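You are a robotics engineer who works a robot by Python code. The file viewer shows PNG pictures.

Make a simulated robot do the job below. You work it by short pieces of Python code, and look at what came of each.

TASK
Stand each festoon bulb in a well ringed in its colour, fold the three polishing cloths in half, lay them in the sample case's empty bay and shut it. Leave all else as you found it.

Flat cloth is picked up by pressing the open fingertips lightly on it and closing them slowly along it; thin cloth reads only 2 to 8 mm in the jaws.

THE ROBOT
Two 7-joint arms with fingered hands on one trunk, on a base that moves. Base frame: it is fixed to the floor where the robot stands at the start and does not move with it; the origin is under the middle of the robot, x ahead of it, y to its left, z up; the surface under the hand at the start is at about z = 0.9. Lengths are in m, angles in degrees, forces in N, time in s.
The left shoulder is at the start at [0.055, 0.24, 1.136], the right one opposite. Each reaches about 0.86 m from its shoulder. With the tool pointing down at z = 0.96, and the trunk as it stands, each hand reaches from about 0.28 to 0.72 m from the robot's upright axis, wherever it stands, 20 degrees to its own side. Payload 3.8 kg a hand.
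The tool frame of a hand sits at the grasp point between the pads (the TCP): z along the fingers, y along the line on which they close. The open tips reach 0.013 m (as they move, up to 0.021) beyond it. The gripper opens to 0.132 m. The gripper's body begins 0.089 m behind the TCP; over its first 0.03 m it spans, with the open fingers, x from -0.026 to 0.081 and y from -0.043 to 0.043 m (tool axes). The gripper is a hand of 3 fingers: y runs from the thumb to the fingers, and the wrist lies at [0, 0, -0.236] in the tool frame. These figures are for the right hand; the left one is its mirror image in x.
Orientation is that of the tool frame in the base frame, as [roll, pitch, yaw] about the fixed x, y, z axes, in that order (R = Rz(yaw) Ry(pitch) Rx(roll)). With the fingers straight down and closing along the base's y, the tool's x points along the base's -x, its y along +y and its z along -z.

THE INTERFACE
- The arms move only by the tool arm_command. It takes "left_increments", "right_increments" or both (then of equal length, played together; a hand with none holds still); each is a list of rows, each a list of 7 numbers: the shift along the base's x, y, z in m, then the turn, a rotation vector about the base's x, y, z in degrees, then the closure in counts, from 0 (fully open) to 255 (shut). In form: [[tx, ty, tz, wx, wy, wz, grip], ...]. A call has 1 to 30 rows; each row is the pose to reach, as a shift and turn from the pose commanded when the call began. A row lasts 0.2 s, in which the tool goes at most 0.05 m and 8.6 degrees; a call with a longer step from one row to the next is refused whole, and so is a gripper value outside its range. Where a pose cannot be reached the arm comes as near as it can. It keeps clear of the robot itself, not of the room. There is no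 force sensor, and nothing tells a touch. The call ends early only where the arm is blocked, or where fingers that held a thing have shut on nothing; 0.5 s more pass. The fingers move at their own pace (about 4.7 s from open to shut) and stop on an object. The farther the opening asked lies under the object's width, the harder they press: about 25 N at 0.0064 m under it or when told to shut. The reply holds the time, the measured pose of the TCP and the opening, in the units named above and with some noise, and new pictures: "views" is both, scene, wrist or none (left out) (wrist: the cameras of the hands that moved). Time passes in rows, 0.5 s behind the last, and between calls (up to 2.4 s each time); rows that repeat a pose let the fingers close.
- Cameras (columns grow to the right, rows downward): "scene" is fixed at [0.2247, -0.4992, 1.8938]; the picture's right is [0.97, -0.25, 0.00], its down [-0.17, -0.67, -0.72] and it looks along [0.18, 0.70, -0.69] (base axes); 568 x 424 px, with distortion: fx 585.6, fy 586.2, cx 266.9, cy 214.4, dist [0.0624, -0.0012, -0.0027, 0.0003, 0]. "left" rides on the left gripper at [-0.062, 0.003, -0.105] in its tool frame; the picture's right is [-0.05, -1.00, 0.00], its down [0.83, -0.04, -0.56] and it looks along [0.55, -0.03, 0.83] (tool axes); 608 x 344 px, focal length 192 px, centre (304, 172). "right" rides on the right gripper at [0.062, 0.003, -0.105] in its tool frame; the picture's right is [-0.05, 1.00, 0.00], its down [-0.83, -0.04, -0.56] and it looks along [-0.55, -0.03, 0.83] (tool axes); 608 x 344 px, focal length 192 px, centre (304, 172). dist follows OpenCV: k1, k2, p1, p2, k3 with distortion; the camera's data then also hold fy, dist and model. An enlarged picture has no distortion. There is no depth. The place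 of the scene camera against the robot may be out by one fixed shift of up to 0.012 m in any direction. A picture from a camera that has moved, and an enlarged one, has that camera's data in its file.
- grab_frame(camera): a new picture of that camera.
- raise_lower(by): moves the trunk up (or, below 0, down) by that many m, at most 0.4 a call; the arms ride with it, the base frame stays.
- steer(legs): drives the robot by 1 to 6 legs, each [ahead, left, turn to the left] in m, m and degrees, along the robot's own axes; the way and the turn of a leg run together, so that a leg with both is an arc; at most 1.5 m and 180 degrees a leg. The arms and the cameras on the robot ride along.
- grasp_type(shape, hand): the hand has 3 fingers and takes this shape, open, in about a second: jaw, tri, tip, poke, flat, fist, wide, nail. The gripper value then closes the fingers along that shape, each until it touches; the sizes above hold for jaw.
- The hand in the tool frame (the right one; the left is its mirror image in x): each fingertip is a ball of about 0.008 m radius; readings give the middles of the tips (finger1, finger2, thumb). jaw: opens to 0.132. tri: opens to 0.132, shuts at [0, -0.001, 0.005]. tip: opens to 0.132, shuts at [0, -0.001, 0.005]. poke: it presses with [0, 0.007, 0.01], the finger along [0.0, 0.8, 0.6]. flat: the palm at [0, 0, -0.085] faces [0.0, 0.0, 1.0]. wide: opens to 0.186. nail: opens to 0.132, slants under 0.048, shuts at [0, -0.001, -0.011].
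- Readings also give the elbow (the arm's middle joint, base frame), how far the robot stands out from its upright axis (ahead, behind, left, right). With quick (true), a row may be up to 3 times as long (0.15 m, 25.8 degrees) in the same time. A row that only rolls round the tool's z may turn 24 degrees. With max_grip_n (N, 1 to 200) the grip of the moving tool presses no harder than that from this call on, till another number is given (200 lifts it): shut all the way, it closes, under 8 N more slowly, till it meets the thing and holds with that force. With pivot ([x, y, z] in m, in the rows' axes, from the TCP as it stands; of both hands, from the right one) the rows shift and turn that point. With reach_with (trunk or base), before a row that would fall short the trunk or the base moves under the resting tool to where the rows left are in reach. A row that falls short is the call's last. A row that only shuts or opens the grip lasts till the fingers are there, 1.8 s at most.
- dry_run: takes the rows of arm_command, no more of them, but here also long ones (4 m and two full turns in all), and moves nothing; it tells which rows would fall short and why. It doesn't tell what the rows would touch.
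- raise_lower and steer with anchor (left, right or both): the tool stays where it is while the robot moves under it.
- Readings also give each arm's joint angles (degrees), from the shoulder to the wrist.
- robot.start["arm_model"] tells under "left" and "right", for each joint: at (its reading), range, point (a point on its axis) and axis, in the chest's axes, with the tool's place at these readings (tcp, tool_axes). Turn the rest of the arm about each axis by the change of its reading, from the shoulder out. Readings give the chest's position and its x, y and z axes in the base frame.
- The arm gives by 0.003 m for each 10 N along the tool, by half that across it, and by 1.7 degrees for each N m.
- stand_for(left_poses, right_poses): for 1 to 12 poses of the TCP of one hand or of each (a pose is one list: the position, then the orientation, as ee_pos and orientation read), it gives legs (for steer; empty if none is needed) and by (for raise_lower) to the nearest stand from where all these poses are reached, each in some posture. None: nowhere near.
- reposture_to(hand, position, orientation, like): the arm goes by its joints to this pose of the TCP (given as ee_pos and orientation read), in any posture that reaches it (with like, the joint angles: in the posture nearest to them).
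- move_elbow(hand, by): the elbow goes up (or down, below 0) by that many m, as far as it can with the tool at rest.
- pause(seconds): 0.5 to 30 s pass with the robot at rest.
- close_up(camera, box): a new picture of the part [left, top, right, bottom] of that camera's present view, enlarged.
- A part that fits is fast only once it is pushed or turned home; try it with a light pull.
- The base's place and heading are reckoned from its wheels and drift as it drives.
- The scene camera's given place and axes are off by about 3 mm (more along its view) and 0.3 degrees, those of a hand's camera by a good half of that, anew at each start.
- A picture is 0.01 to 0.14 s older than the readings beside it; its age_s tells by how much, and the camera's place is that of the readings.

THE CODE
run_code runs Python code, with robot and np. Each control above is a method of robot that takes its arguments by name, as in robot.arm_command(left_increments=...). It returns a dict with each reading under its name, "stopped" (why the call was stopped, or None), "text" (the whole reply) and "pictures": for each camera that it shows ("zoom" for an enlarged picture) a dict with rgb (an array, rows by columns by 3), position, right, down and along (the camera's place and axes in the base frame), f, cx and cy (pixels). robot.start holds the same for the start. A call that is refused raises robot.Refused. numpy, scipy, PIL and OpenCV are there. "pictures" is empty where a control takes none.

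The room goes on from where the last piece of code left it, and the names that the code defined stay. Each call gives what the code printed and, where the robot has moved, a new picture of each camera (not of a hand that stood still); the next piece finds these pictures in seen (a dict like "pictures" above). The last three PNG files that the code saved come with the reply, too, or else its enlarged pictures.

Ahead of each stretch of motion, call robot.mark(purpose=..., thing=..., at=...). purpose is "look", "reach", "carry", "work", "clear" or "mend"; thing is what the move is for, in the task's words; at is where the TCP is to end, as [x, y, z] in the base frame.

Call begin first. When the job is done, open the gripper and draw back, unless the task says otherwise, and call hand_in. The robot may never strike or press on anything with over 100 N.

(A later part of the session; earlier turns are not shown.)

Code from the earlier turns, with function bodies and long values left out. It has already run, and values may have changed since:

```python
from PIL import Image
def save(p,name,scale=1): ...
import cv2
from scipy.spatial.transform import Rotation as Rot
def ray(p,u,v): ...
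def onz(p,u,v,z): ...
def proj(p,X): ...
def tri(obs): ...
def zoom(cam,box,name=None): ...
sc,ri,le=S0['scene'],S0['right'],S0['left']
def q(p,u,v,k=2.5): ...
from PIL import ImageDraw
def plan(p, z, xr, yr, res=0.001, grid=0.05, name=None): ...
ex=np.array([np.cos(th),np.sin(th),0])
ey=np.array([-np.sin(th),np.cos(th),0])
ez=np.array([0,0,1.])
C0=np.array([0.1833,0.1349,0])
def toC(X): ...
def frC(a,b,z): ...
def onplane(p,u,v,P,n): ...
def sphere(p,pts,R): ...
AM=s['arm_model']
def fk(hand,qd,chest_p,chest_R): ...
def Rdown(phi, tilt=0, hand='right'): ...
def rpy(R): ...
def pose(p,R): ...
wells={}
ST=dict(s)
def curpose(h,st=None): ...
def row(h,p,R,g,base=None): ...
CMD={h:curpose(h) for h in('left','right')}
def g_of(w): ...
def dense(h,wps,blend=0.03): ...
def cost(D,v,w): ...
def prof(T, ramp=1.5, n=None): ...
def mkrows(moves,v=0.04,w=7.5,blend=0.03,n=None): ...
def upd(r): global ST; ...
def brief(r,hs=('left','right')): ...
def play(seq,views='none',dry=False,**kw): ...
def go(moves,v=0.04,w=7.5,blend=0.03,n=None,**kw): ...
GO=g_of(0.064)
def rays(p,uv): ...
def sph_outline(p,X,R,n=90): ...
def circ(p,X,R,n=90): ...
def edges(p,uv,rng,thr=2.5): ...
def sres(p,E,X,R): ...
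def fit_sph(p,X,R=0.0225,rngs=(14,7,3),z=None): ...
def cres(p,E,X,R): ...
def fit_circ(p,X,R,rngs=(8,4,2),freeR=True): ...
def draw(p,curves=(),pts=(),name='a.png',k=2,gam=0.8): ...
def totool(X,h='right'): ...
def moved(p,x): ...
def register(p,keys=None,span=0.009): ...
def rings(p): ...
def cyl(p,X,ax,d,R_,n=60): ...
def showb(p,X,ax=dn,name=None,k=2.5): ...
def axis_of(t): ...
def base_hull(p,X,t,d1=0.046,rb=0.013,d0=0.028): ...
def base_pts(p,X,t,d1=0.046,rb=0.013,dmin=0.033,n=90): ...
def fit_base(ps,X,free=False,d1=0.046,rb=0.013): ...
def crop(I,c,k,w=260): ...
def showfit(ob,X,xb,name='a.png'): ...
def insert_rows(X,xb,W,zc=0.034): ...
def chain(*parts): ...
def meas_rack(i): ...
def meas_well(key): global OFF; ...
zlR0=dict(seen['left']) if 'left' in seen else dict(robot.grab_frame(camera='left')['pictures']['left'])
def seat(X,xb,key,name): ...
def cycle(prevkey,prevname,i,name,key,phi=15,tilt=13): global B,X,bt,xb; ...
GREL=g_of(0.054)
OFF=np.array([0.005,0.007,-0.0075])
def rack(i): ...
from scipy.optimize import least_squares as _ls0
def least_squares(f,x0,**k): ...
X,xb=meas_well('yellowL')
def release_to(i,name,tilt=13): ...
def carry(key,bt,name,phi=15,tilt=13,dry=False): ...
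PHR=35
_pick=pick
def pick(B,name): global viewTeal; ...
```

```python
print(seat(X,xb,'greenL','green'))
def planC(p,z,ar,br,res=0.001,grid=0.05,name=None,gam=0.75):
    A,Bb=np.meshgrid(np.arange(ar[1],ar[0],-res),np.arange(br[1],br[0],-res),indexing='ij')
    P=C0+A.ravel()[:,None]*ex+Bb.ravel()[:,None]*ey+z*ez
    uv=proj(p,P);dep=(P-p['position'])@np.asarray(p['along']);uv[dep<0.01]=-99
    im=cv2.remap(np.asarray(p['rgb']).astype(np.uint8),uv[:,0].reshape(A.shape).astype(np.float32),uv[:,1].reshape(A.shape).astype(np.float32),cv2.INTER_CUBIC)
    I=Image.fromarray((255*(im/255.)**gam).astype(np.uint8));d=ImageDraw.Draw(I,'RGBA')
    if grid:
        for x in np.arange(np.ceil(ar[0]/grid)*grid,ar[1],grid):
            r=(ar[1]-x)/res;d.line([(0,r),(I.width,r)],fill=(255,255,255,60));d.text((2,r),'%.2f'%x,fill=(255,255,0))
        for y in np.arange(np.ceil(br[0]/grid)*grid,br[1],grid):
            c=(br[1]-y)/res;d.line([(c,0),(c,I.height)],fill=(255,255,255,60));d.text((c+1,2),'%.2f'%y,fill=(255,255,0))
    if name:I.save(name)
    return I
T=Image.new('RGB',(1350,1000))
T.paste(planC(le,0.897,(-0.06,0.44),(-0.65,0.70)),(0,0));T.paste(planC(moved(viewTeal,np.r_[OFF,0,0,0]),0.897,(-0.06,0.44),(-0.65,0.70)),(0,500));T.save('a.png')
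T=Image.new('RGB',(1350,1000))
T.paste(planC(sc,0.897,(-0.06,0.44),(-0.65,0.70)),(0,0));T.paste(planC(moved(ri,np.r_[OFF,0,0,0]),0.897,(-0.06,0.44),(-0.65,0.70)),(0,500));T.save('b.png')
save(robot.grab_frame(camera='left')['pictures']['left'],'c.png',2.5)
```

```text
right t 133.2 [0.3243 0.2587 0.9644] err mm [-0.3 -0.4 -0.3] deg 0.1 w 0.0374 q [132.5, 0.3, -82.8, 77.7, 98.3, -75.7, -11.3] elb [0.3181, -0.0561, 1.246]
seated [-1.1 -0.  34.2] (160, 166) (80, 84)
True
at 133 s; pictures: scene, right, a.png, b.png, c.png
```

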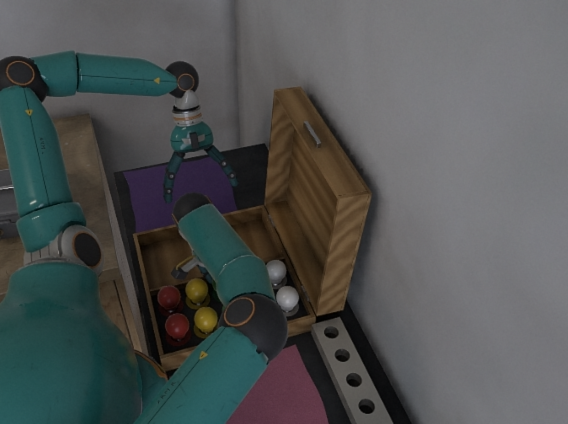

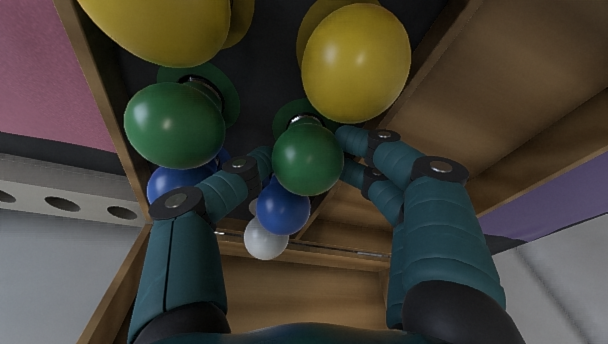

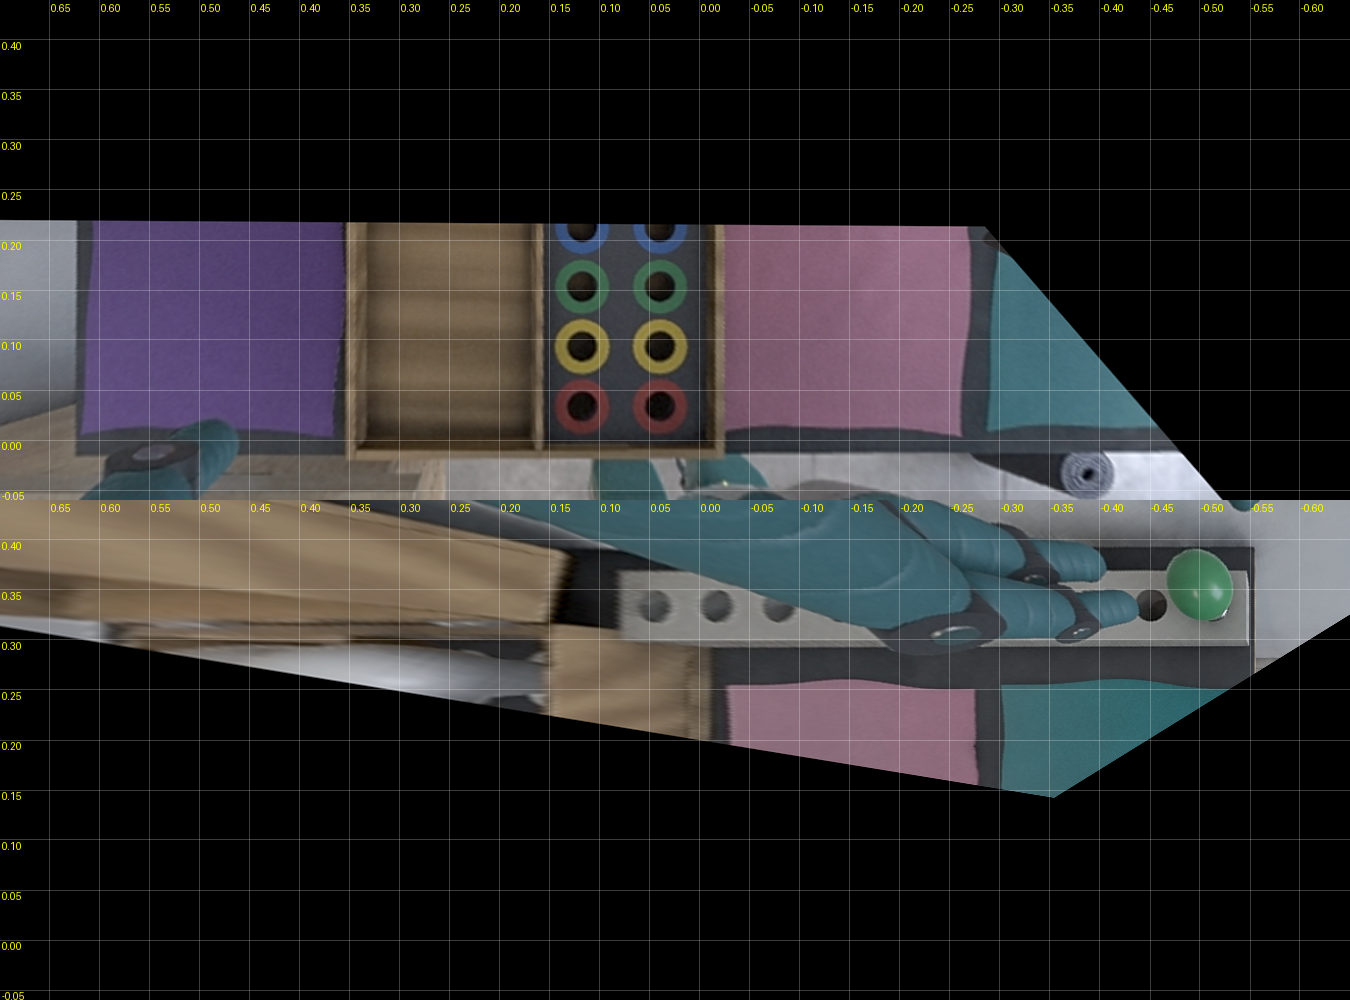

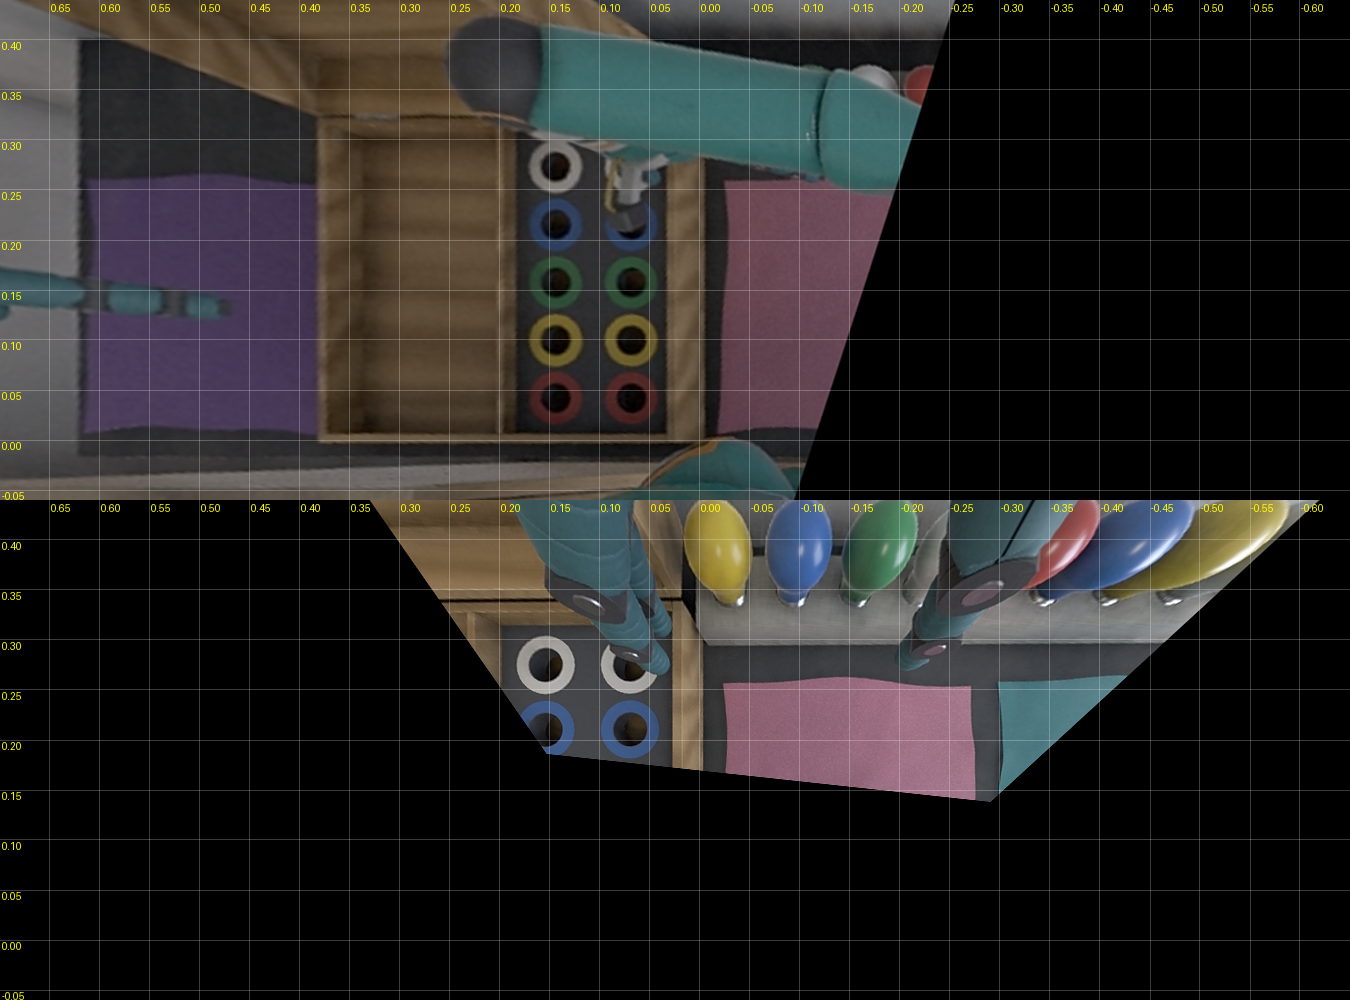

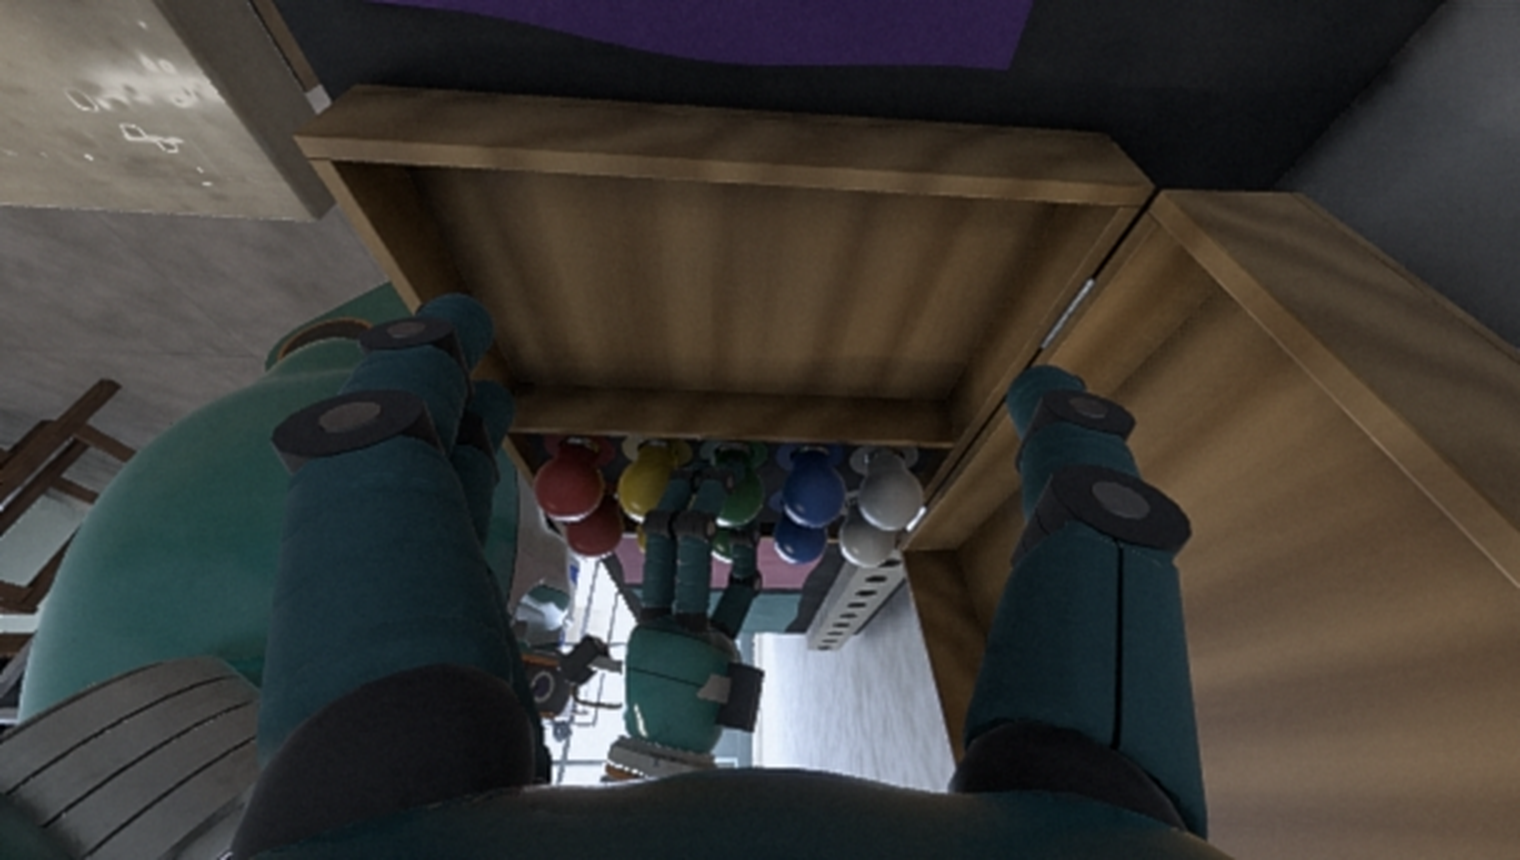

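```python
za=zoom('left',[0,60,200,260]);draw(za,name='a.png',k=2,gam=.6)
zb=zoom('left',[190,200,320,320]);draw(zb,name='b.png',k=2,gam=.8)
zc=zoom('scene',[0,100,240,424]);draw(zc,name='c.png',k=2,gam=.6)
for p in([0.2,0.95,0.95],[0.72,0.24,0.905],[0.80,0.24,0.905],[0.9,0.24,0.905]):
    d=robot.dry_run(left_increments=[row('left',np.array(p),Rdown(0,0),0,base=CMD['left'])]);print(p,d['text'].split('\n')[0])
    print(robot.stand_for(left_poses=[pose(p,Rdown(0,0))])['text'])
print({k:v for k,v in ST.items() if k not in('text','arm_model')})
```

```text
[0.2, 0.95, 0.95] left hand would fall short: row 1 (row 1: the arm is stretched; short by 0.154 m and 28.0 degrees; no clear posture reaches the last pose from here; it does with the base 0.141 m ahead and 0.141 to the left; with reach_with the robot looks for a place from which the rows are in reach)
legs: [[0.0, 0.15, 0.0]]
by: 0.0
[0.72, 0.24, 0.905] left hand would fall short: row 1 (row 1: the arm would meet the other arm; short by 0.089 m and 17.0 degrees; no clear posture reaches the last pose from here; it does with the base 0.1 m ahead and 0.0 to the left; it does with the tool turned by [2.0, -30.0, 0.0] degrees about the base axes; with reach_with the robot looks for a place from which the rows are in reach)
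legs: [[0.0, 0.075, 0.0], [0.0, 0.0, -60.0]]
by: 0.0
[0.8, 0.24, 0.905] left hand would fall short: row 1 (row 1: the arm would meet the other arm; short by 0.178 m and 30.0 degrees; no clear posture reaches the last pose from here; it does with the base 0.2 m ahead and 0.0 to the left; with reach_with the robot looks for a place from which the rows are in reach)
legs: [[0.0, 0.075, 0.0], [0.0, 0.0, -60.0]]
by: 0.0
[0.9, 0.24, 0.905] left hand would fall short: row 1 (row 1: the arm would meet the other arm; short by 0.284 m and 41.0 degrees; no clear posture reaches the last pose from here; it does with the base 0.3 m ahead and 0.0 to the left; with reach_with the robot looks for a place from which the rows are in reach)
legs: None
by: None
{'stopped': None, 'time': 133.2, 'left_ee_pos': [0.3199, 0.47, 1.0399], 'left_orientation': [179.9, -20.0, -86.4], 'left_gripper_width': 0.132, 'left_shape': 'jaw', 'left_fingertips': [[-0.0115, 0.0743, 0.0052], [0.0118, 0.0738, 0.005], [0.0002, -0.0756, 0.0039]], 'left_joint angles': [50.6, 133.6, -49.6, 105.0, -33.6, 75.1, -7.6], 'left_elbow': [0.029, 0.4989, 1.331], 'right_ee_pos': [0.3243, 0.2587, 0.9644], 'right_orientation': [180.0, 11.9, -153.5], 'right_gripper_width': 0.0374, 'right_shape': 'jaw', 'right_fingertips': [[0.0117, 0.0255, 0.0046], [-0.0123, 0.0273, 0.0051], [0.0001, -0.0252, 0.0036]], 'right_joint angles': [132.5, 0.3, -82.8, 77.7, 98.3, -75.7, -11.3], 'right_elbow': [0.3181, -0.0561, 1.246], 'trunk travel left (down, up)': [-0.435, 0.046], 'robot x, y, heading': [-0.0031, 0.0001, -0.1], 'stands out': [0.41, 0.28, 0.6, 0.32], 'chest position': [0.0169, 0.0, 1.1406], 'chest axes': [[0.9515, 0.0, -0.3077], [0.0, 1.0, 0.0], [0.3077, 0.0, 0.9515]], 'pictures': {'scene': {'position': array([ 0.2247, -0.4992,  1.8938]),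 'right': array([ 0.9683, -0.2497,  0.    ]), 'down': array([-0.1736, -0.673 , -0.719 ]), 'along': array([ 0.1795,  0.6962, -0.695 ]), 'f': 585.6, 'cx': 266.9, 'cy': 214.4, 'fy': 586.2, 'dist': array([ 0.0624, -0.0012, -0.0027,  0.0003,  0.    ]), 'model': 'radial', 'age_s': 0.099, 'rgb': array([[[116, 116, 121],
        [115, 116, 120],
        [115, 116, 120],
        ...,
        [116, 116, 119],
        [115, 116, 118],
        [116, 117, 119]],

       [[117, 116, 121],
        [115, 116, 120],
        [114, 114, 118],
        ...,
        [115, 116, 119],
        [114, 115, 118],
        [117, 117, 120]],

       [[116, 115, 120],
        [115, 114, 119],
        [115, 115, 119],
        ...,
        [116, 116, 119],
        [114, 115, 118],
        [116, 116, 119]],

       ...,

       [[ 41,  88,  90],
        [ 41,  89,  91],
        [ 41,  89,  91],
        ...,
        [117, 116, 121],
        [116, 116, 119],
        [116, 116, 120]],

       [[ 42,  90,  89],
        [ 42,  91,  91],
        [ 43,  91,  92],
        ...,
        [117, 118, 122],
        [116, 117, 121],
        [116, 116, 121]],

       [[ 43,  91,  91],
        [ 43,  90,  92],
        [ 41,  89,  90],
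        ...,
        [118, 119, 123],
        [118, 119, 123],
        [117, 117, 123]]], shape=(424, 568, 3), dtype=uint8)}, 'right': {'position': array([0.3722, 0.0697, 1.0922]), 'right': array([ 0.0469,  0.9989, -0.0018]), 'down': array([ 0.8322, -0.0381,  0.5531]), 'along': array([ 0.5524, -0.0274, -0.8331]), 'f': 192.3, 'cx': 304.0, 'cy': 172.0, 'age_s': 0.024, 'rgb': array([[[ 48,  51,  55],
        [ 46,  48,  52],
        [ 43,  47,  51],
        ...,
        [ 39,  65, 114],
        [ 39,  64, 113],
        [ 39,  64, 113]],

       [[ 45,  47,  51],
        [ 43,  46,  49],
        [ 40,  44,  48],
        ...,
        [ 39,  65, 113],
        [ 40,  65, 114],
        [ 40,  65, 114]],

       [[ 44,  47,  51],
        [ 42,  46,  50],
        [ 42,  45,  49],
        ...,
        [ 40,  66, 114],
        [ 40,  66, 114],
        [ 41,  66, 115]],

       ...,

       [[164, 171, 179],
        [162, 169, 178],
        [163, 170, 179],
        ...,
        [113,  88,  59],
        [113,  89,  60],
        [114,  90,  60]],

       [[162, 168, 178],
        [162, 168, 177],
        [162, 169, 177],
        ...,
        [110,  86,  58],
        [113,  88,  59],
        [113,  88,  59]],

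       [[162, 168, 177],
        [162, 169, 177],
        [161, 168, 177],
        ...,
        [111,  86,  59],
        [113,  88,  59],
        [112,  87,  58]]], shape=(344, 608, 3), dtype=uint8)}, 'left': {'position': array([0.3295, 0.3562, 1.3193]), 'right': array([ 0.0547, -0.9985, -0.0047]), 'down': array([-0.8268, -0.0479,  0.5605]), 'along': array([-0.5598, -0.0268, -0.8282]), 'f': 192.3, 'cx': 304.0, 'cy': 172.0, 'age_s': 0.051, 'rgb': array([[[106, 109, 114],
        [116, 117, 123],
        [118, 121, 128],
        ...,
        [ 39,  43,  49],
        [ 39,  44,  49],
        [ 40,  42,  48]],

       [[115, 118, 124],
        [116, 118, 123],
        [116, 118, 125],
        ...,
        [ 38,  43,  48],
        [ 38,  43,  49],
        [ 37,  39,  46]],

       [[118, 120, 127],
        [115, 118, 125],
        [115, 118, 125],
        ...,
        [ 39,  43,  49],
        [ 41,  44,  50],
        [ 38,  41,  46]],

       ...,

       [[179, 185, 202],
        [178, 184, 200],
        [178, 186, 201],
        ...,
        [130, 137, 147],
        [142, 150, 162],
        [149, 158, 172]],

       [[177, 184, 199],
        [176, 184, 199],
        [178, 186, 201],
        ...,
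        [149, 160, 175],
        [162, 171, 188],
        [163, 174, 189]],

       [[177, 185, 198],
        [178, 186, 200],
        [178, 187, 201],
        ...,
        [163, 174, 194],
        [165, 175, 195],
        [ 86,  96, 114]]], shape=(344, 608, 3), dtype=uint8)}}, "left joints allow a turn about the tool's z of": [170.0, -200.0], "right joints allow a turn about the tool's z of": [210.0, -160.0]}
at 133 s; pictures: scene, a.png, b.png, c.png
```

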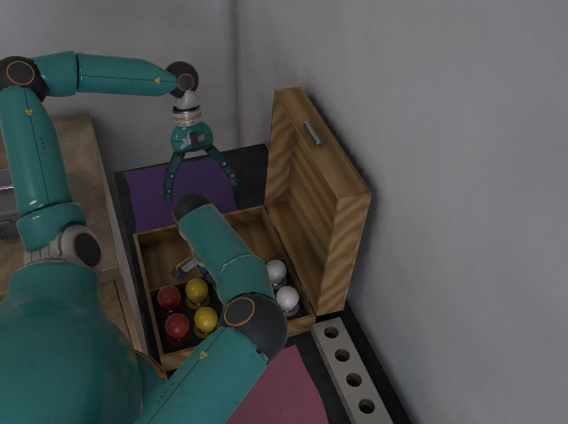

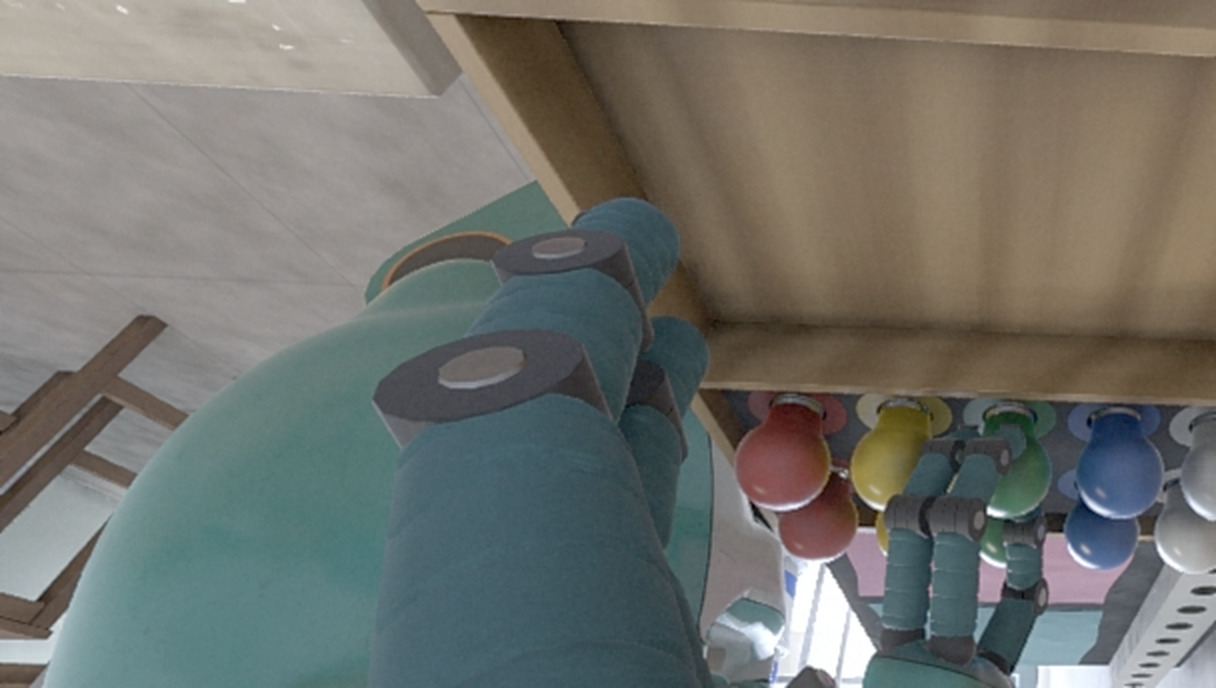

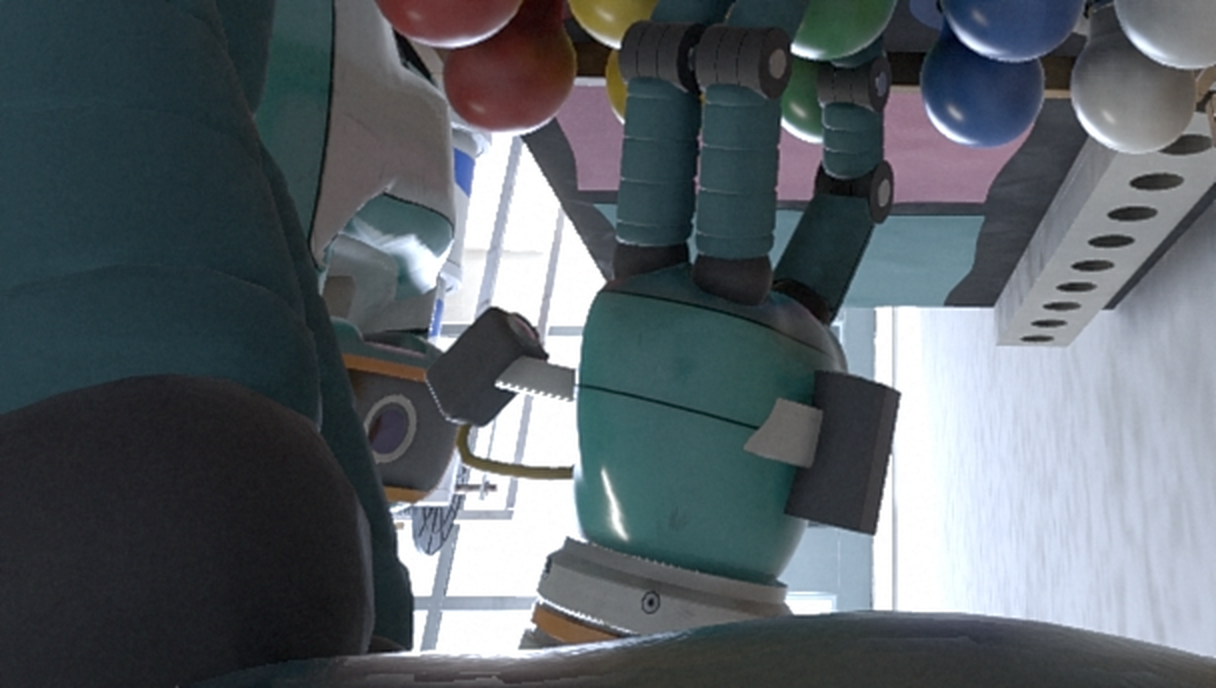

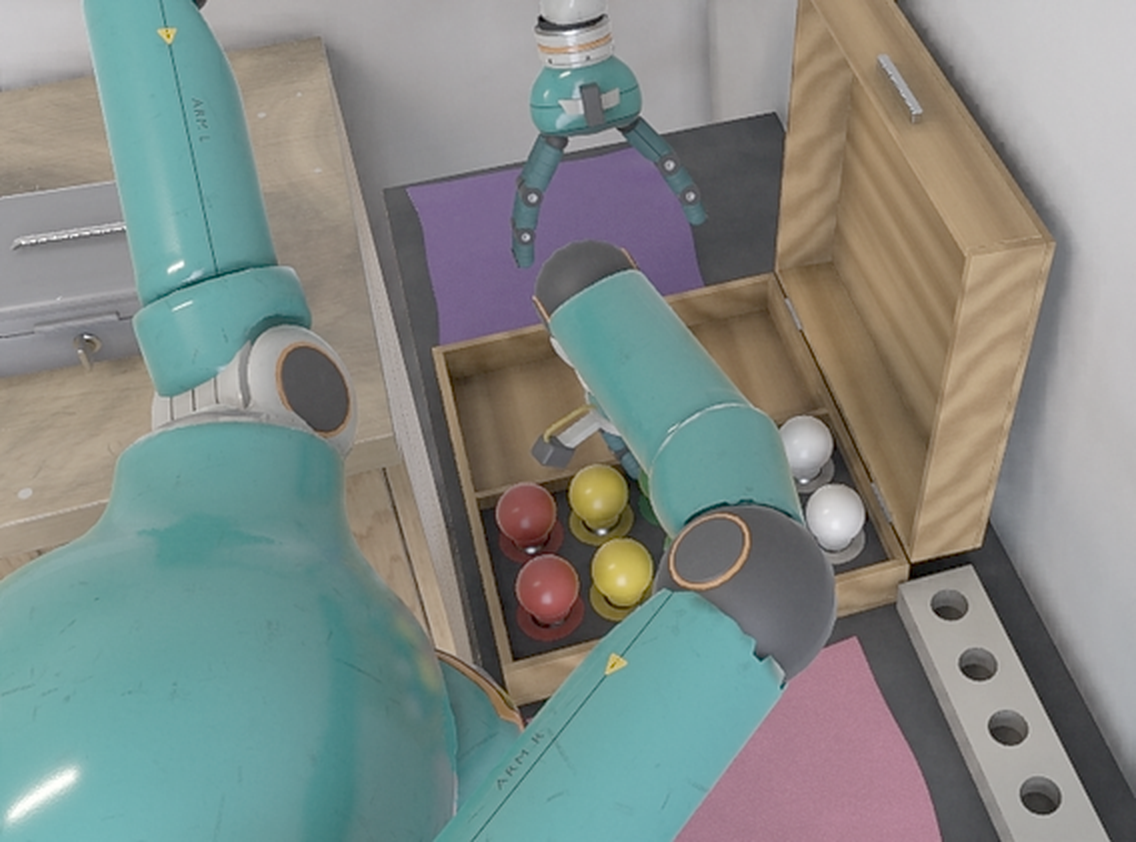

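```python
ST.pop('pictures',None)
for z in(0.0,0.1,0.2,0.3):
    print(z,'base edge',[onz(za,u/2,v/2,z)[:2].round(2).tolist() for u,v in[(540,182),(420,240),(367,285),(367,302)]],'chair leg',onz(za,150/2,318/2,z)[:2].round(2))
for z in(0.5,0.6,0.7,0.8): print(z,'hip disc',onz(za,450/2,240/2,z).round(2),[onz(*q(le,u,v),z)[:2].round(2).tolist() for u,v in[(875,340),(945,340),(872,400),(877,460)]])
print('cab corner',onz(za,440/2,96/2,0.91).round(3),onz(za,0,76/2,0.91).round(3),onz(za,462/2,74/2,0.88).round(3))
for z in(0,0.3,0.6): print(z,'mat',[onz(*q(le,u,v),z)[:2].round(2).tolist() for u,v in[(1290,330),(1400,348)]],'bucket',[onz(*q(le,u,v),z)[:2].round(2).tolist() for u,v in[(1355,440),(1420,395),(1510,470)]])
T=plan(le,0.0,(-1.0,0.4),(-1.4,0.6),res=0.0015,grid=0.1,name='a.png')
T=plan(robot.grab_frame(camera='left')['pictures']['left'],0.0,(-1.2,0.4),(-1.4,0.6),res=0.0015,grid=0.1,name='b.png')
```

```text
0.0 base edge [[-0.65, -0.39], [-1.0, -0.59], [-1.23, -0.77], [-1.27, -0.83]] chair leg [-1.89 -0.98]
0.1 base edge [[-0.56, -0.31], [-0.88, -0.49], [-1.09, -0.65], [-1.13, -0.71]] chair leg [-1.69 -0.84]
0.2 base edge [[-0.48, -0.22], [-0.76, -0.39], [-0.95, -0.53], [-0.99, -0.58]] chair leg [-1.5 -0.7]
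0.3 base edge [[-0.39, -0.14], [-0.65, -0.28], [-0.81, -0.41], [-0.84, -0.46]] chair leg [-1.3  -0.56]
0.5 hip disc [-0.38 -0.07  0.5 ] [[-0.01, 0.13], [-0.01, 0.01], [-0.14, 0.11], [-0.29, 0.08]]
0.6 hip disc [-0.26  0.03  0.6 ] [[0.03, 0.16], [0.04, 0.05], [-0.08, 0.14], [-0.21, 0.11]]
0.7 hip disc [-0.15  0.13  0.7 ] [[0.07, 0.19], [0.08, 0.09], [-0.02, 0.17], [-0.14, 0.15]]
0.8 hip disc [-0.04  0.24  0.8 ] [[0.11, 0.21], [0.12, 0.13], [0.03, 0.2], [-0.06, 0.18]]
cab corner [0.117 0.419 0.91 ] [-0.027  0.409  0.91 ] [0.103 0.409 0.88 ]
0 mat [[-0.12, -1.19], [-0.16, -1.55]] bucket [[-0.48, -1.67], [-0.31, -1.74], [-0.58, -2.29]]
0.3 mat [[-0.02, -0.84], [-0.05, -1.12]] bucket [[-0.3, -1.21], [-0.16, -1.26], [-0.37, -1.69]]
0.6 mat [[0.08, -0.49], [0.06, -0.68]] bucket [[-0.11, -0.75], [-0.02, -0.79], [-0.16, -1.09]]
at 133 s; pictures: a.png, b.png
```

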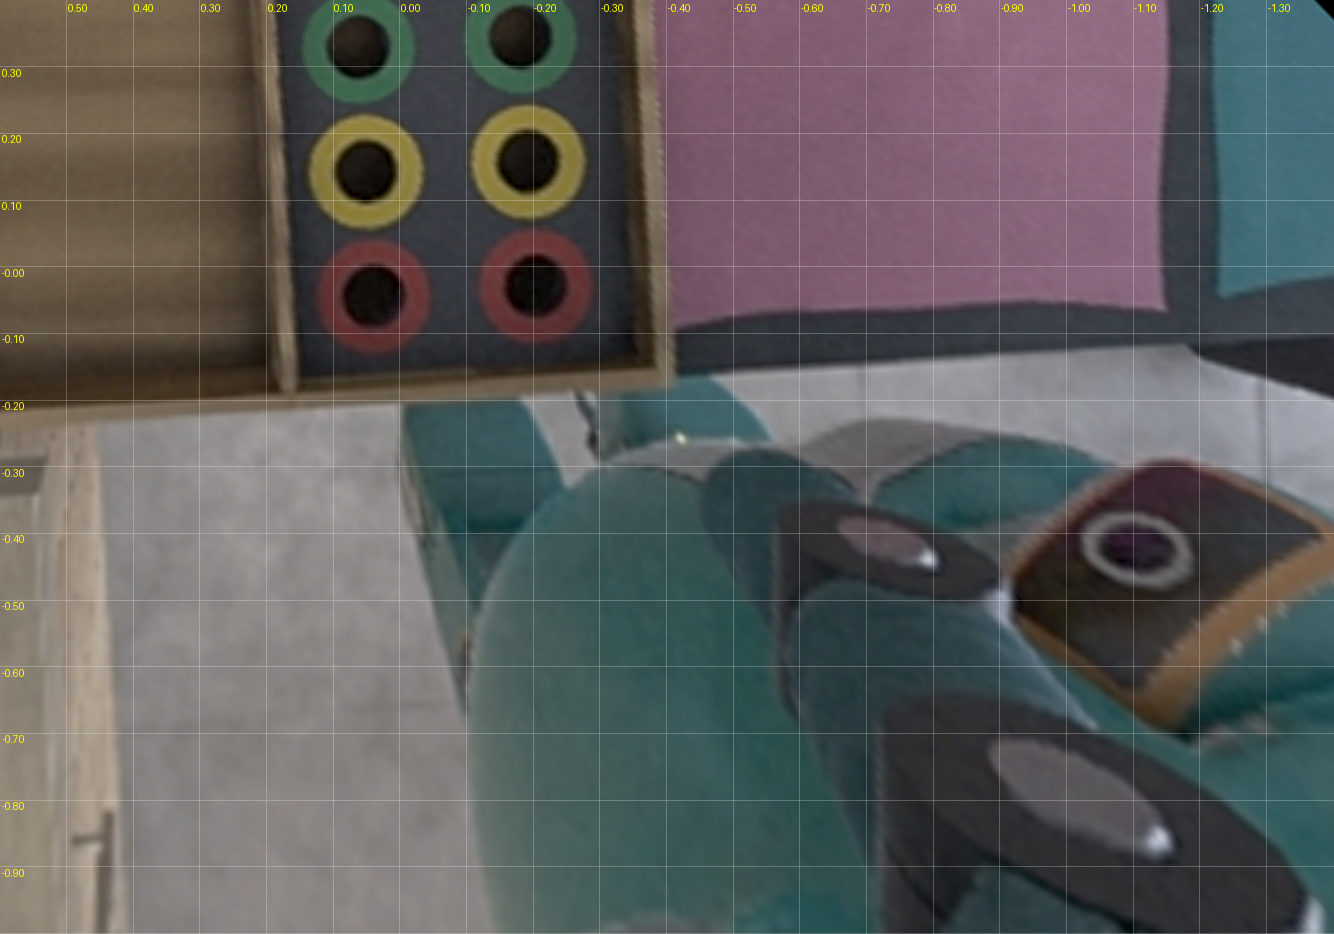

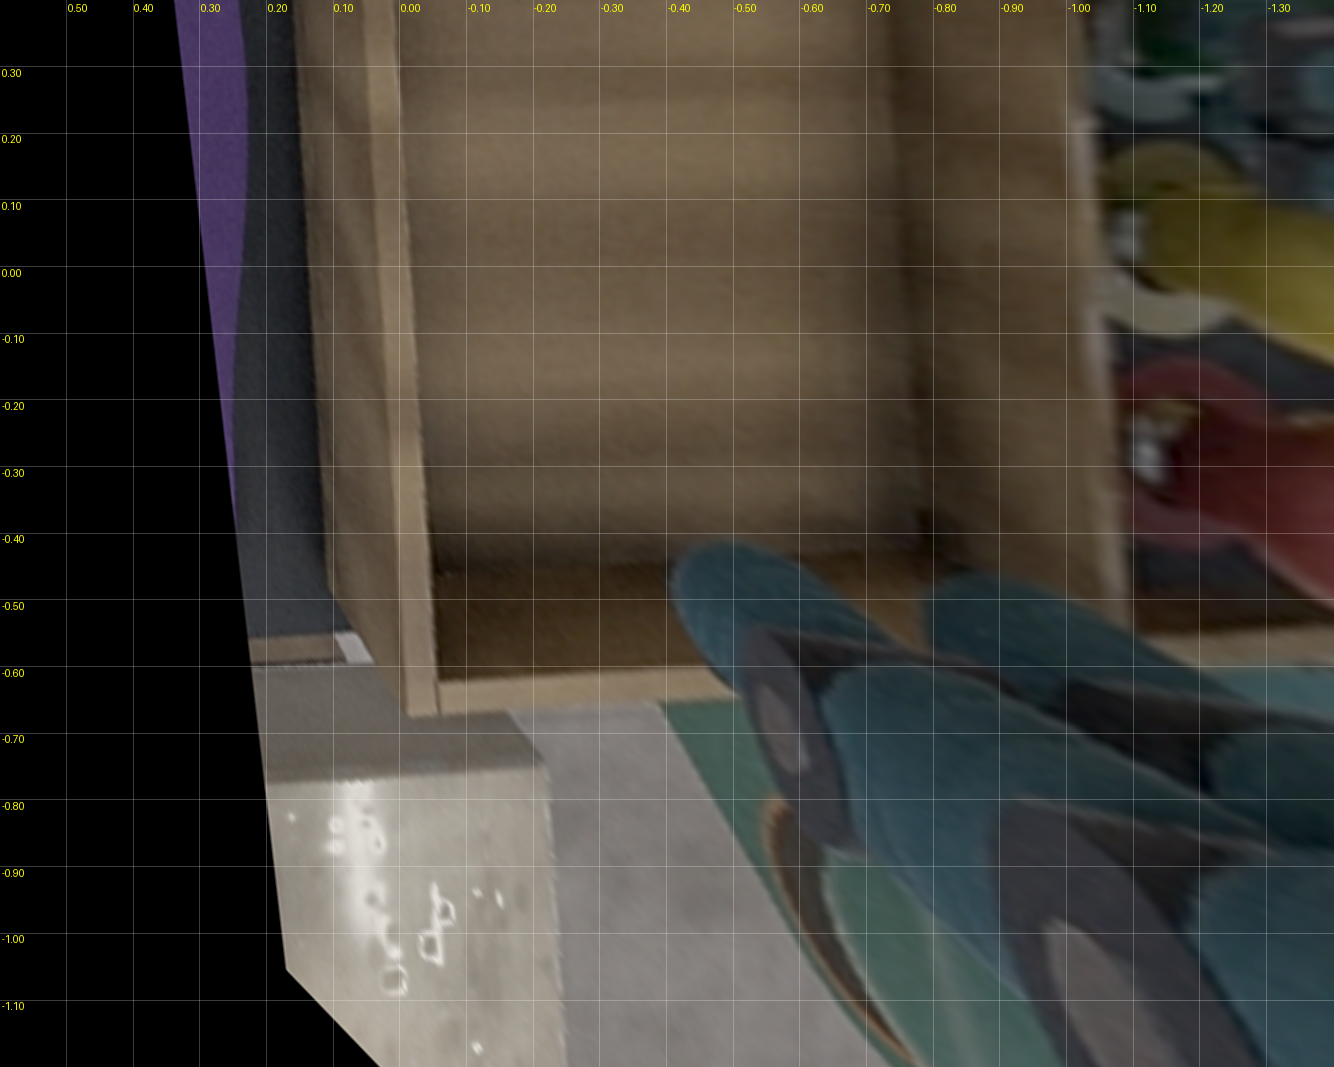

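```python
zt=zoom('left',[100,0,500,100]);ztR=dict(zt);ztR.update({k:zlR0[k] for k in('position','right','down','along')})
lf=robot.grab_frame(camera='left')['pictures']['left'];lfR=dict(lf);lfR.update({k:zlR0[k] for k in('position','right','down','along')})
for uv in[(357,86),(1105,134),(730,108)]: print('case foot',toC(onplane(*q(lfR,*uv),C0+0.3395*ey,ey)).round(4))
for uv in[(296,135),(1155,188)]: print('case rim',toC(onplane(*q(lfR,*uv),C0+0.3395*ey,ey)).round(4))
print('purple right edge',[toC(onz(*q(lfR,*uv),0.896)).round(3).tolist() for uv in[(375,2),(560,32),(740,65),(1010,68)]])
def emu(p,R,base):
    Rz=Rot.from_euler('z',-base[2],degrees=True).as_matrix();return Rz@(np.asarray(p)-[base[0],base[1],0]),Rz@R
def lean(R,deg): # wrist leans toward -b
    return Rot.from_rotvec(ex*deg,degrees=True).as_matrix()@R
def leana(R,deg): # wrist leans toward -a
    return Rot.from_rotvec(-ey*deg,degrees=True).as_matrix()@R
def dry2(steps,base=(0,0,0)):
    a={h+'_increments':[row(h,*emu(*st[h],base),100,base=CMD[h]) for st in steps] for h in steps[0]}
    t=robot.dry_run(**a)['text'];print('\n'.join(l for l in t.split('\n') if 'fingertips' not in l)[:900])
R0=Rdown(0,0)
def pair(b,z,al=0.038,ar=0.235,ln=0,la=0): return {'left':(frC(al,b,z),lean(leana(R0,la),ln)),'right':(frC(ar,b,z),lean(leana(R0,la),ln))}
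first={'left':(np.array([0.28,0.35,1.06]),Rdown(45,8,'left')),'right':(np.array([0.38,0.05,1.06]),Rdown(10,5))}
dry2([first,pair(-0.14,1.0),pair(-0.42,0.97),pair(-0.42,0.915),pair(-0.42,1.07),pair(-0.1,1.12)])
```

```text
case foot [-1.000e-04  3.395e-01  8.934e-01]
case foot [0.3089 0.3395 0.8925]
case foot [0.1486 0.3395 0.8911]
case rim [1.000e-04 3.395e-01 9.365e-01]
case rim [0.3092 0.3395 0.9371]
purple right edge [[0.024, 0.367, 0.896], [0.087, 0.362, 0.896], [0.153, 0.356, 0.896], [0.256, 0.361, 0.896]]
left hand would fall short: row 2, 3, 4, 5, 6 (row 2: joint 2 at its end (1 is at the shoulder); short by 0.116 m and 14.0 degrees; the last pose is in reach with the trunk moved by -0.05 m; with reach_with the robot looks for a place from which the rows are in reach)
at 133 s; pictures: scene, 187_zoom.png
```

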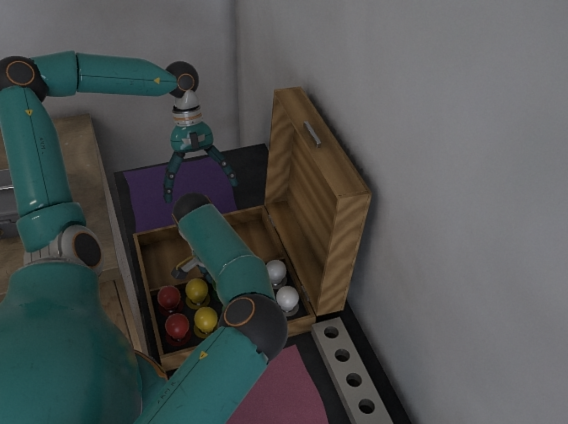

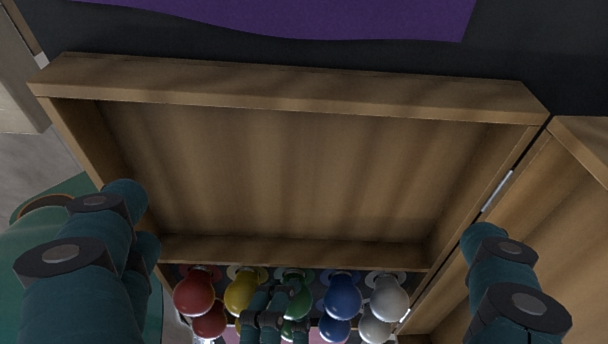

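```python
def chest(): return np.array(ST['chest position']),np.array(ST['chest axes']).T
def fkq(h,qd): return fk(h,qd,*chest())
def perr(h,qd,p,R):
    P,t,Rt=fkq(h,qd);return np.r_[t-p,0.2*Rot.from_matrix(Rt@R.T).as_rotvec()],P
def ik(h,q0,p,R,elbz=None,wq=2e-5):
    rg=np.array(AM[h]['range'])
    def f(qd):
        e,P=perr(h,qd,p,R);o=[e,wq*(qd-q0)]
        if elbz is not None:o.append([0.15*(P[3][2]-elbz)])
        return np.concatenate(o)
    q0=np.clip(np.array(q0,float),rg[:,0]+.1,rg[:,1]-.1)
    o=_ls0(f,q0,bounds=(rg[:,0],rg[:,1]),x_scale=10.,max_nfev=60);e,P=perr(h,o.x,p,R)
    return o.x,P,np.linalg.norm(e)
qq=np.array(ST['left_joint angles'])
for ez_ in np.arange(1.32,1.05,-0.03):
    qq,P,e=ik('left',qq,*CMD['left'],elbz=ez_);print(round(ez_,2),qq.round(0),P[3].round(3),round(e,4))
def follow(h,q0,poses,elbz=None,base=(0,0,0),show=1):
    qq=np.array(q0,float);out=[]
    Rb=Rot.from_euler('z',base[2],degrees=True).as_matrix()
    for i,x in enumerate(poses):
        qq,P,e=ik(h,qq,*emu(x[0],x[1],base),elbz=elbz);Pw=P@Rb.T+[base[0],base[1],0];out.append((qq,Pw,e))
        if show and(i%show==0 or i==len(poses)-1):print(h[0],i,np.round(x[0],2),qq.round(0),'elb',Pw[3].round(2),'err',round(e,4))
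    return out
for e0 in(1.26,1.2):
    qq=np.array(ST['left_joint angles'])
    for ez_ in np.linspace(1.32,e0,4): qq,P,e=ik('left',qq,*CMD['left'],elbz=ez_)
    L=mkrows({'left':[first['left'],(frC(0.05,-0.14,1.03),R0),pair(-0.42,0.97)['left']]})['left']
    follow('left',qq,L,show=3)
```

```text
1.32 [ 56. 132. -52. 105. -36.  77.  -5.] [0.025 0.506 1.32 ] 0.0
1.29 [ 73. 128. -63. 106. -43.  81.   0.] [0.019 0.523 1.29 ] 0.0
1.26 [ 95. 126. -78. 106. -50.  86.   5.] [0.016 0.537 1.26 ] 0.0
1.23 [118. 126. -95. 106. -56.  92.   9.] [0.018 0.546 1.231] 0.0
1.2 [ 140.  127. -111.  106.  -61.   97.   13.] [0.022 0.552 1.2  ] 0.0
1.17 [ 158.  130. -123.  106.  -66.  103.   16.] [0.031 0.554 1.17 ] 0.0
1.14 [ 170.  133. -130.  105.  -70.  109.   18.] [0.04  0.553 1.144] 0.0001
1.11 [ 170.  134. -130.  105.  -70.  109.   18.] [0.039 0.553 1.142] 0.0012
1.08 [ 170.  134. -129.  106.  -70.  109.   18.] [0.038 0.553 1.141] 0.0022
1.05 [ 170.  134. -129.  106.  -70.  109.   18.] [0.037 0.553 1.139] 0.0032
l 0 [0.32 0.46 1.04] [ 95. 126. -77. 108. -50.  87.   5.] elb [0.02 0.54 1.26] err 0.0
l 3 [0.3  0.41 1.05] [ 98. 124. -72. 120. -54.  91.   0.] elb [0.03 0.54 1.26] err 0.0
l 6 [0.28 0.35 1.06] [103. 118. -65. 131. -55.  95.  -2.] elb [0.06 0.54 1.26] err 0.0
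l 9 [0.27 0.23 1.05] [109.  97. -61. 142. -54.  91.  16.] elb [0.17 0.52 1.26] err 0.0
l 12 [0.25 0.11 1.04] [118.  67. -64. 142. -59.  87.  31.] elb [0.3  0.42 1.27] err 0.0
l 15 [ 0.24 -0.    1.03] [125.  40. -69. 130. -67.  85.  32.] elb [0.36 0.27 1.28] err 0.0
l 18 [ 0.24 -0.12  1.01] [128.  19. -74. 110. -72.  83.  31.] elb [0.36 0.16 1.27] err 0.0
l 21 [ 0.25 -0.23  0.98] [131.  -0. -76.  82. -73.  84.  23.] elb [0.32 0.05 1.24] err 0.0
l 23 [ 0.25 -0.28  0.97] [133. -10. -76.  67. -74.  84.  17.] elb [0.29 0.01 1.23] err 0.0
l 0 [0.32 0.46 1.04] [ 140.  127. -111.  108.  -61.   98.   12.] elb [0.02 0.55 1.2 ] err 0.0
l 3 [0.3  0.41 1.05] [ 142.  124. -108.  120.  -61.  100.    6.] elb [0.04 0.55 1.21] err 0.0
l 6 [0.28 0.35 1.06] [ 145.  118. -106.  131.  -60.  100.    2.] elb [0.07 0.55 1.23] err 0.0
l 9 [0.27 0.23 1.05] [ 147.   98. -104.  142.  -55.   84.   11.] elb [0.15 0.51 1.29] err 0.0
l 12 [0.25 0.11 1.04] [148.  70. -98. 142. -54.  69.  19.] elb [0.25 0.41 1.36] err 0.0
l 15 [ 0.24 -0.    1.03] [149.  43. -93. 130. -55.  63.  19.] elb [0.29 0.27 1.38] err 0.0
l 18 [ 0.24 -0.12  1.01] [148.  22. -92. 110. -55.  63.  21.] elb [0.3  0.15 1.36] err 0.0
l 21 [ 0.25 -0.23  0.98] [147.   2. -91.  82. -53.  68.  15.] elb [0.28 0.05 1.31] err 0.0
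l 23 [ 0.25 -0.28  0.97] [146.  -8. -91.  67. -53.  72.  10.] elb [0.26 0.01 1.28] err 0.0
at 133 s; pictures: none, as the robot has not moved
```

```python
robot.mark(purpose='reach',thing='teal polishing cloth',at=frC(0.038,-0.42,0.91).tolist())
r=robot.move_elbow(hand='left',by=-0.075);upd(r);brief(r)
first={'left':(np.array([0.32,0.33,1.06]),Rdown(50,8,'left')),'right':(np.array([0.40,0.02,1.06]),Rdown(10,5))}
second={'left':(np.array([0.29,0.1,1.05]),Rdown(10,2,'left')),'right':(np.array([0.44,-0.18,1.03]),Rdown(0,0))}
for base in[(0,0,0),(-0.03,-0.06,0),(0,0,-10)]:
    print(base);dry2([first,second,pair(-0.3,1.0),pair(-0.42,0.97),pair(-0.42,0.915),pair(-0.42,1.07),pair(-0.1,1.12)],base)
```

```text
left t 134.9 [0.3201 0.4699 1.0402] err mm [ 0.1 -0.1  0.2] deg 0.2 w 0.132 q [94.3, 126.4, -77.3, 106.3, -49.4, 86.4, 5.1] elb [0.0159, 0.5358, 1.26]
right t 134.9 [0.3244 0.2588 0.9644] err mm [-0.2 -0.3 -0.3] deg 0.1 w 0.0367 q [132.8, 0.3, -82.7, 77.8, 98.3, -75.9, -11.2] elb [0.318, -0.0559, 1.2451]
(0, 0, 0)
every row is in reach
(-0.03, -0.06, 0)
every row is in reach
(0, 0, -10)
every row is in reach
at 135 s; pictures: scene
```

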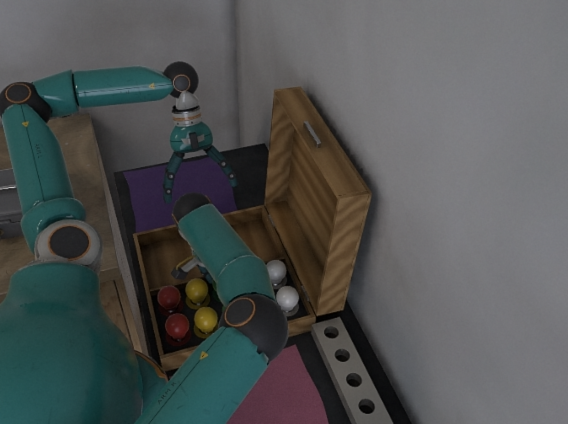

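```python
GP=g_of(0.052)
p0,R=CMD['right']
robot.mark(purpose='clear',thing='green festoon bulb',at=(p0+[0,0,.05]).tolist())
hv=pair(-0.422,0.99)
chain.h='right'
up=[(p0,R,GREL),(p0+[0,0,.008],R,GREL),(p0+[0,0,.024],R,GREL)]
play({'right':up+[(p0+[0,0,.045],R,GREL)]}) if 0 else None
sr=chain(up,([(p0+[0,0,.075],R),(*first['right'],GP),(*second['right'],GP),(*hv['right'],GP)],dict(v=0.04,w=7,n=23)))['right']
chain.h='left';pl,Rl=CMD['left']
sl=chain([(pl,Rl,0)]*2,([(*first['left'],50),(*second['left'],120),(frC(0.05,-0.26,1.03),R0,GP),(*hv['left'],GP)],dict(v=0.04,w=7,n=24,blend=0.06)))['left']
print(len(sr),len(sl),max(np.linalg.norm(np.diff([x[0] for x in sl],axis=0),axis=1)),min(np.linalg.norm(a[0]-b[0]) for a,b in zip(sl,sr)))
d=play({'left':sl,'right':sr},dry=True)
if 'every row' in d['text']:
    robot.mark(purpose='reach',thing='teal polishing cloth',at=frC(0.235,-0.422,0.915).tolist())
    r=play({'left':sl,'right':sr})
```

```text
26 26 0.03992240626905076 0.15426235563511992
26 rows: every row is in reach
left fingertips at the last pose, as now bent (base frame): [[0.254, -0.21, 0.985], [0.23, -0.211, 0.985], [0.252, -0.359, 0.986]]
right fingertips at the last pose, as now bent (base frame): [[0.43, -0.247, 0.985], [0.454, -0.245, 0.985], [0.445, -0.299, 0.986]]
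left t 141.4 [ 0.2473 -0.2841  0.9904] err mm [ 0.5 -0.1  0.4] deg 0.2 w 0.0506 q [133.7, -9.6, -72.8, 65.4, -73.8, 87.5, 16.6] elb [0.2861, 0.012, 1.2319]
right t 141.4 [ 0.4434 -0.2728  0.9897] err mm [-0.1 -0.7 -0.3] deg 0.4 w 0.0513 q [108.9, 84.5, -81.1, 113.7, 104.8, -86.1, -41.1] elb [0.239, -0.492, 1.2379]
at 141 s; pictures: scene, right, left
```

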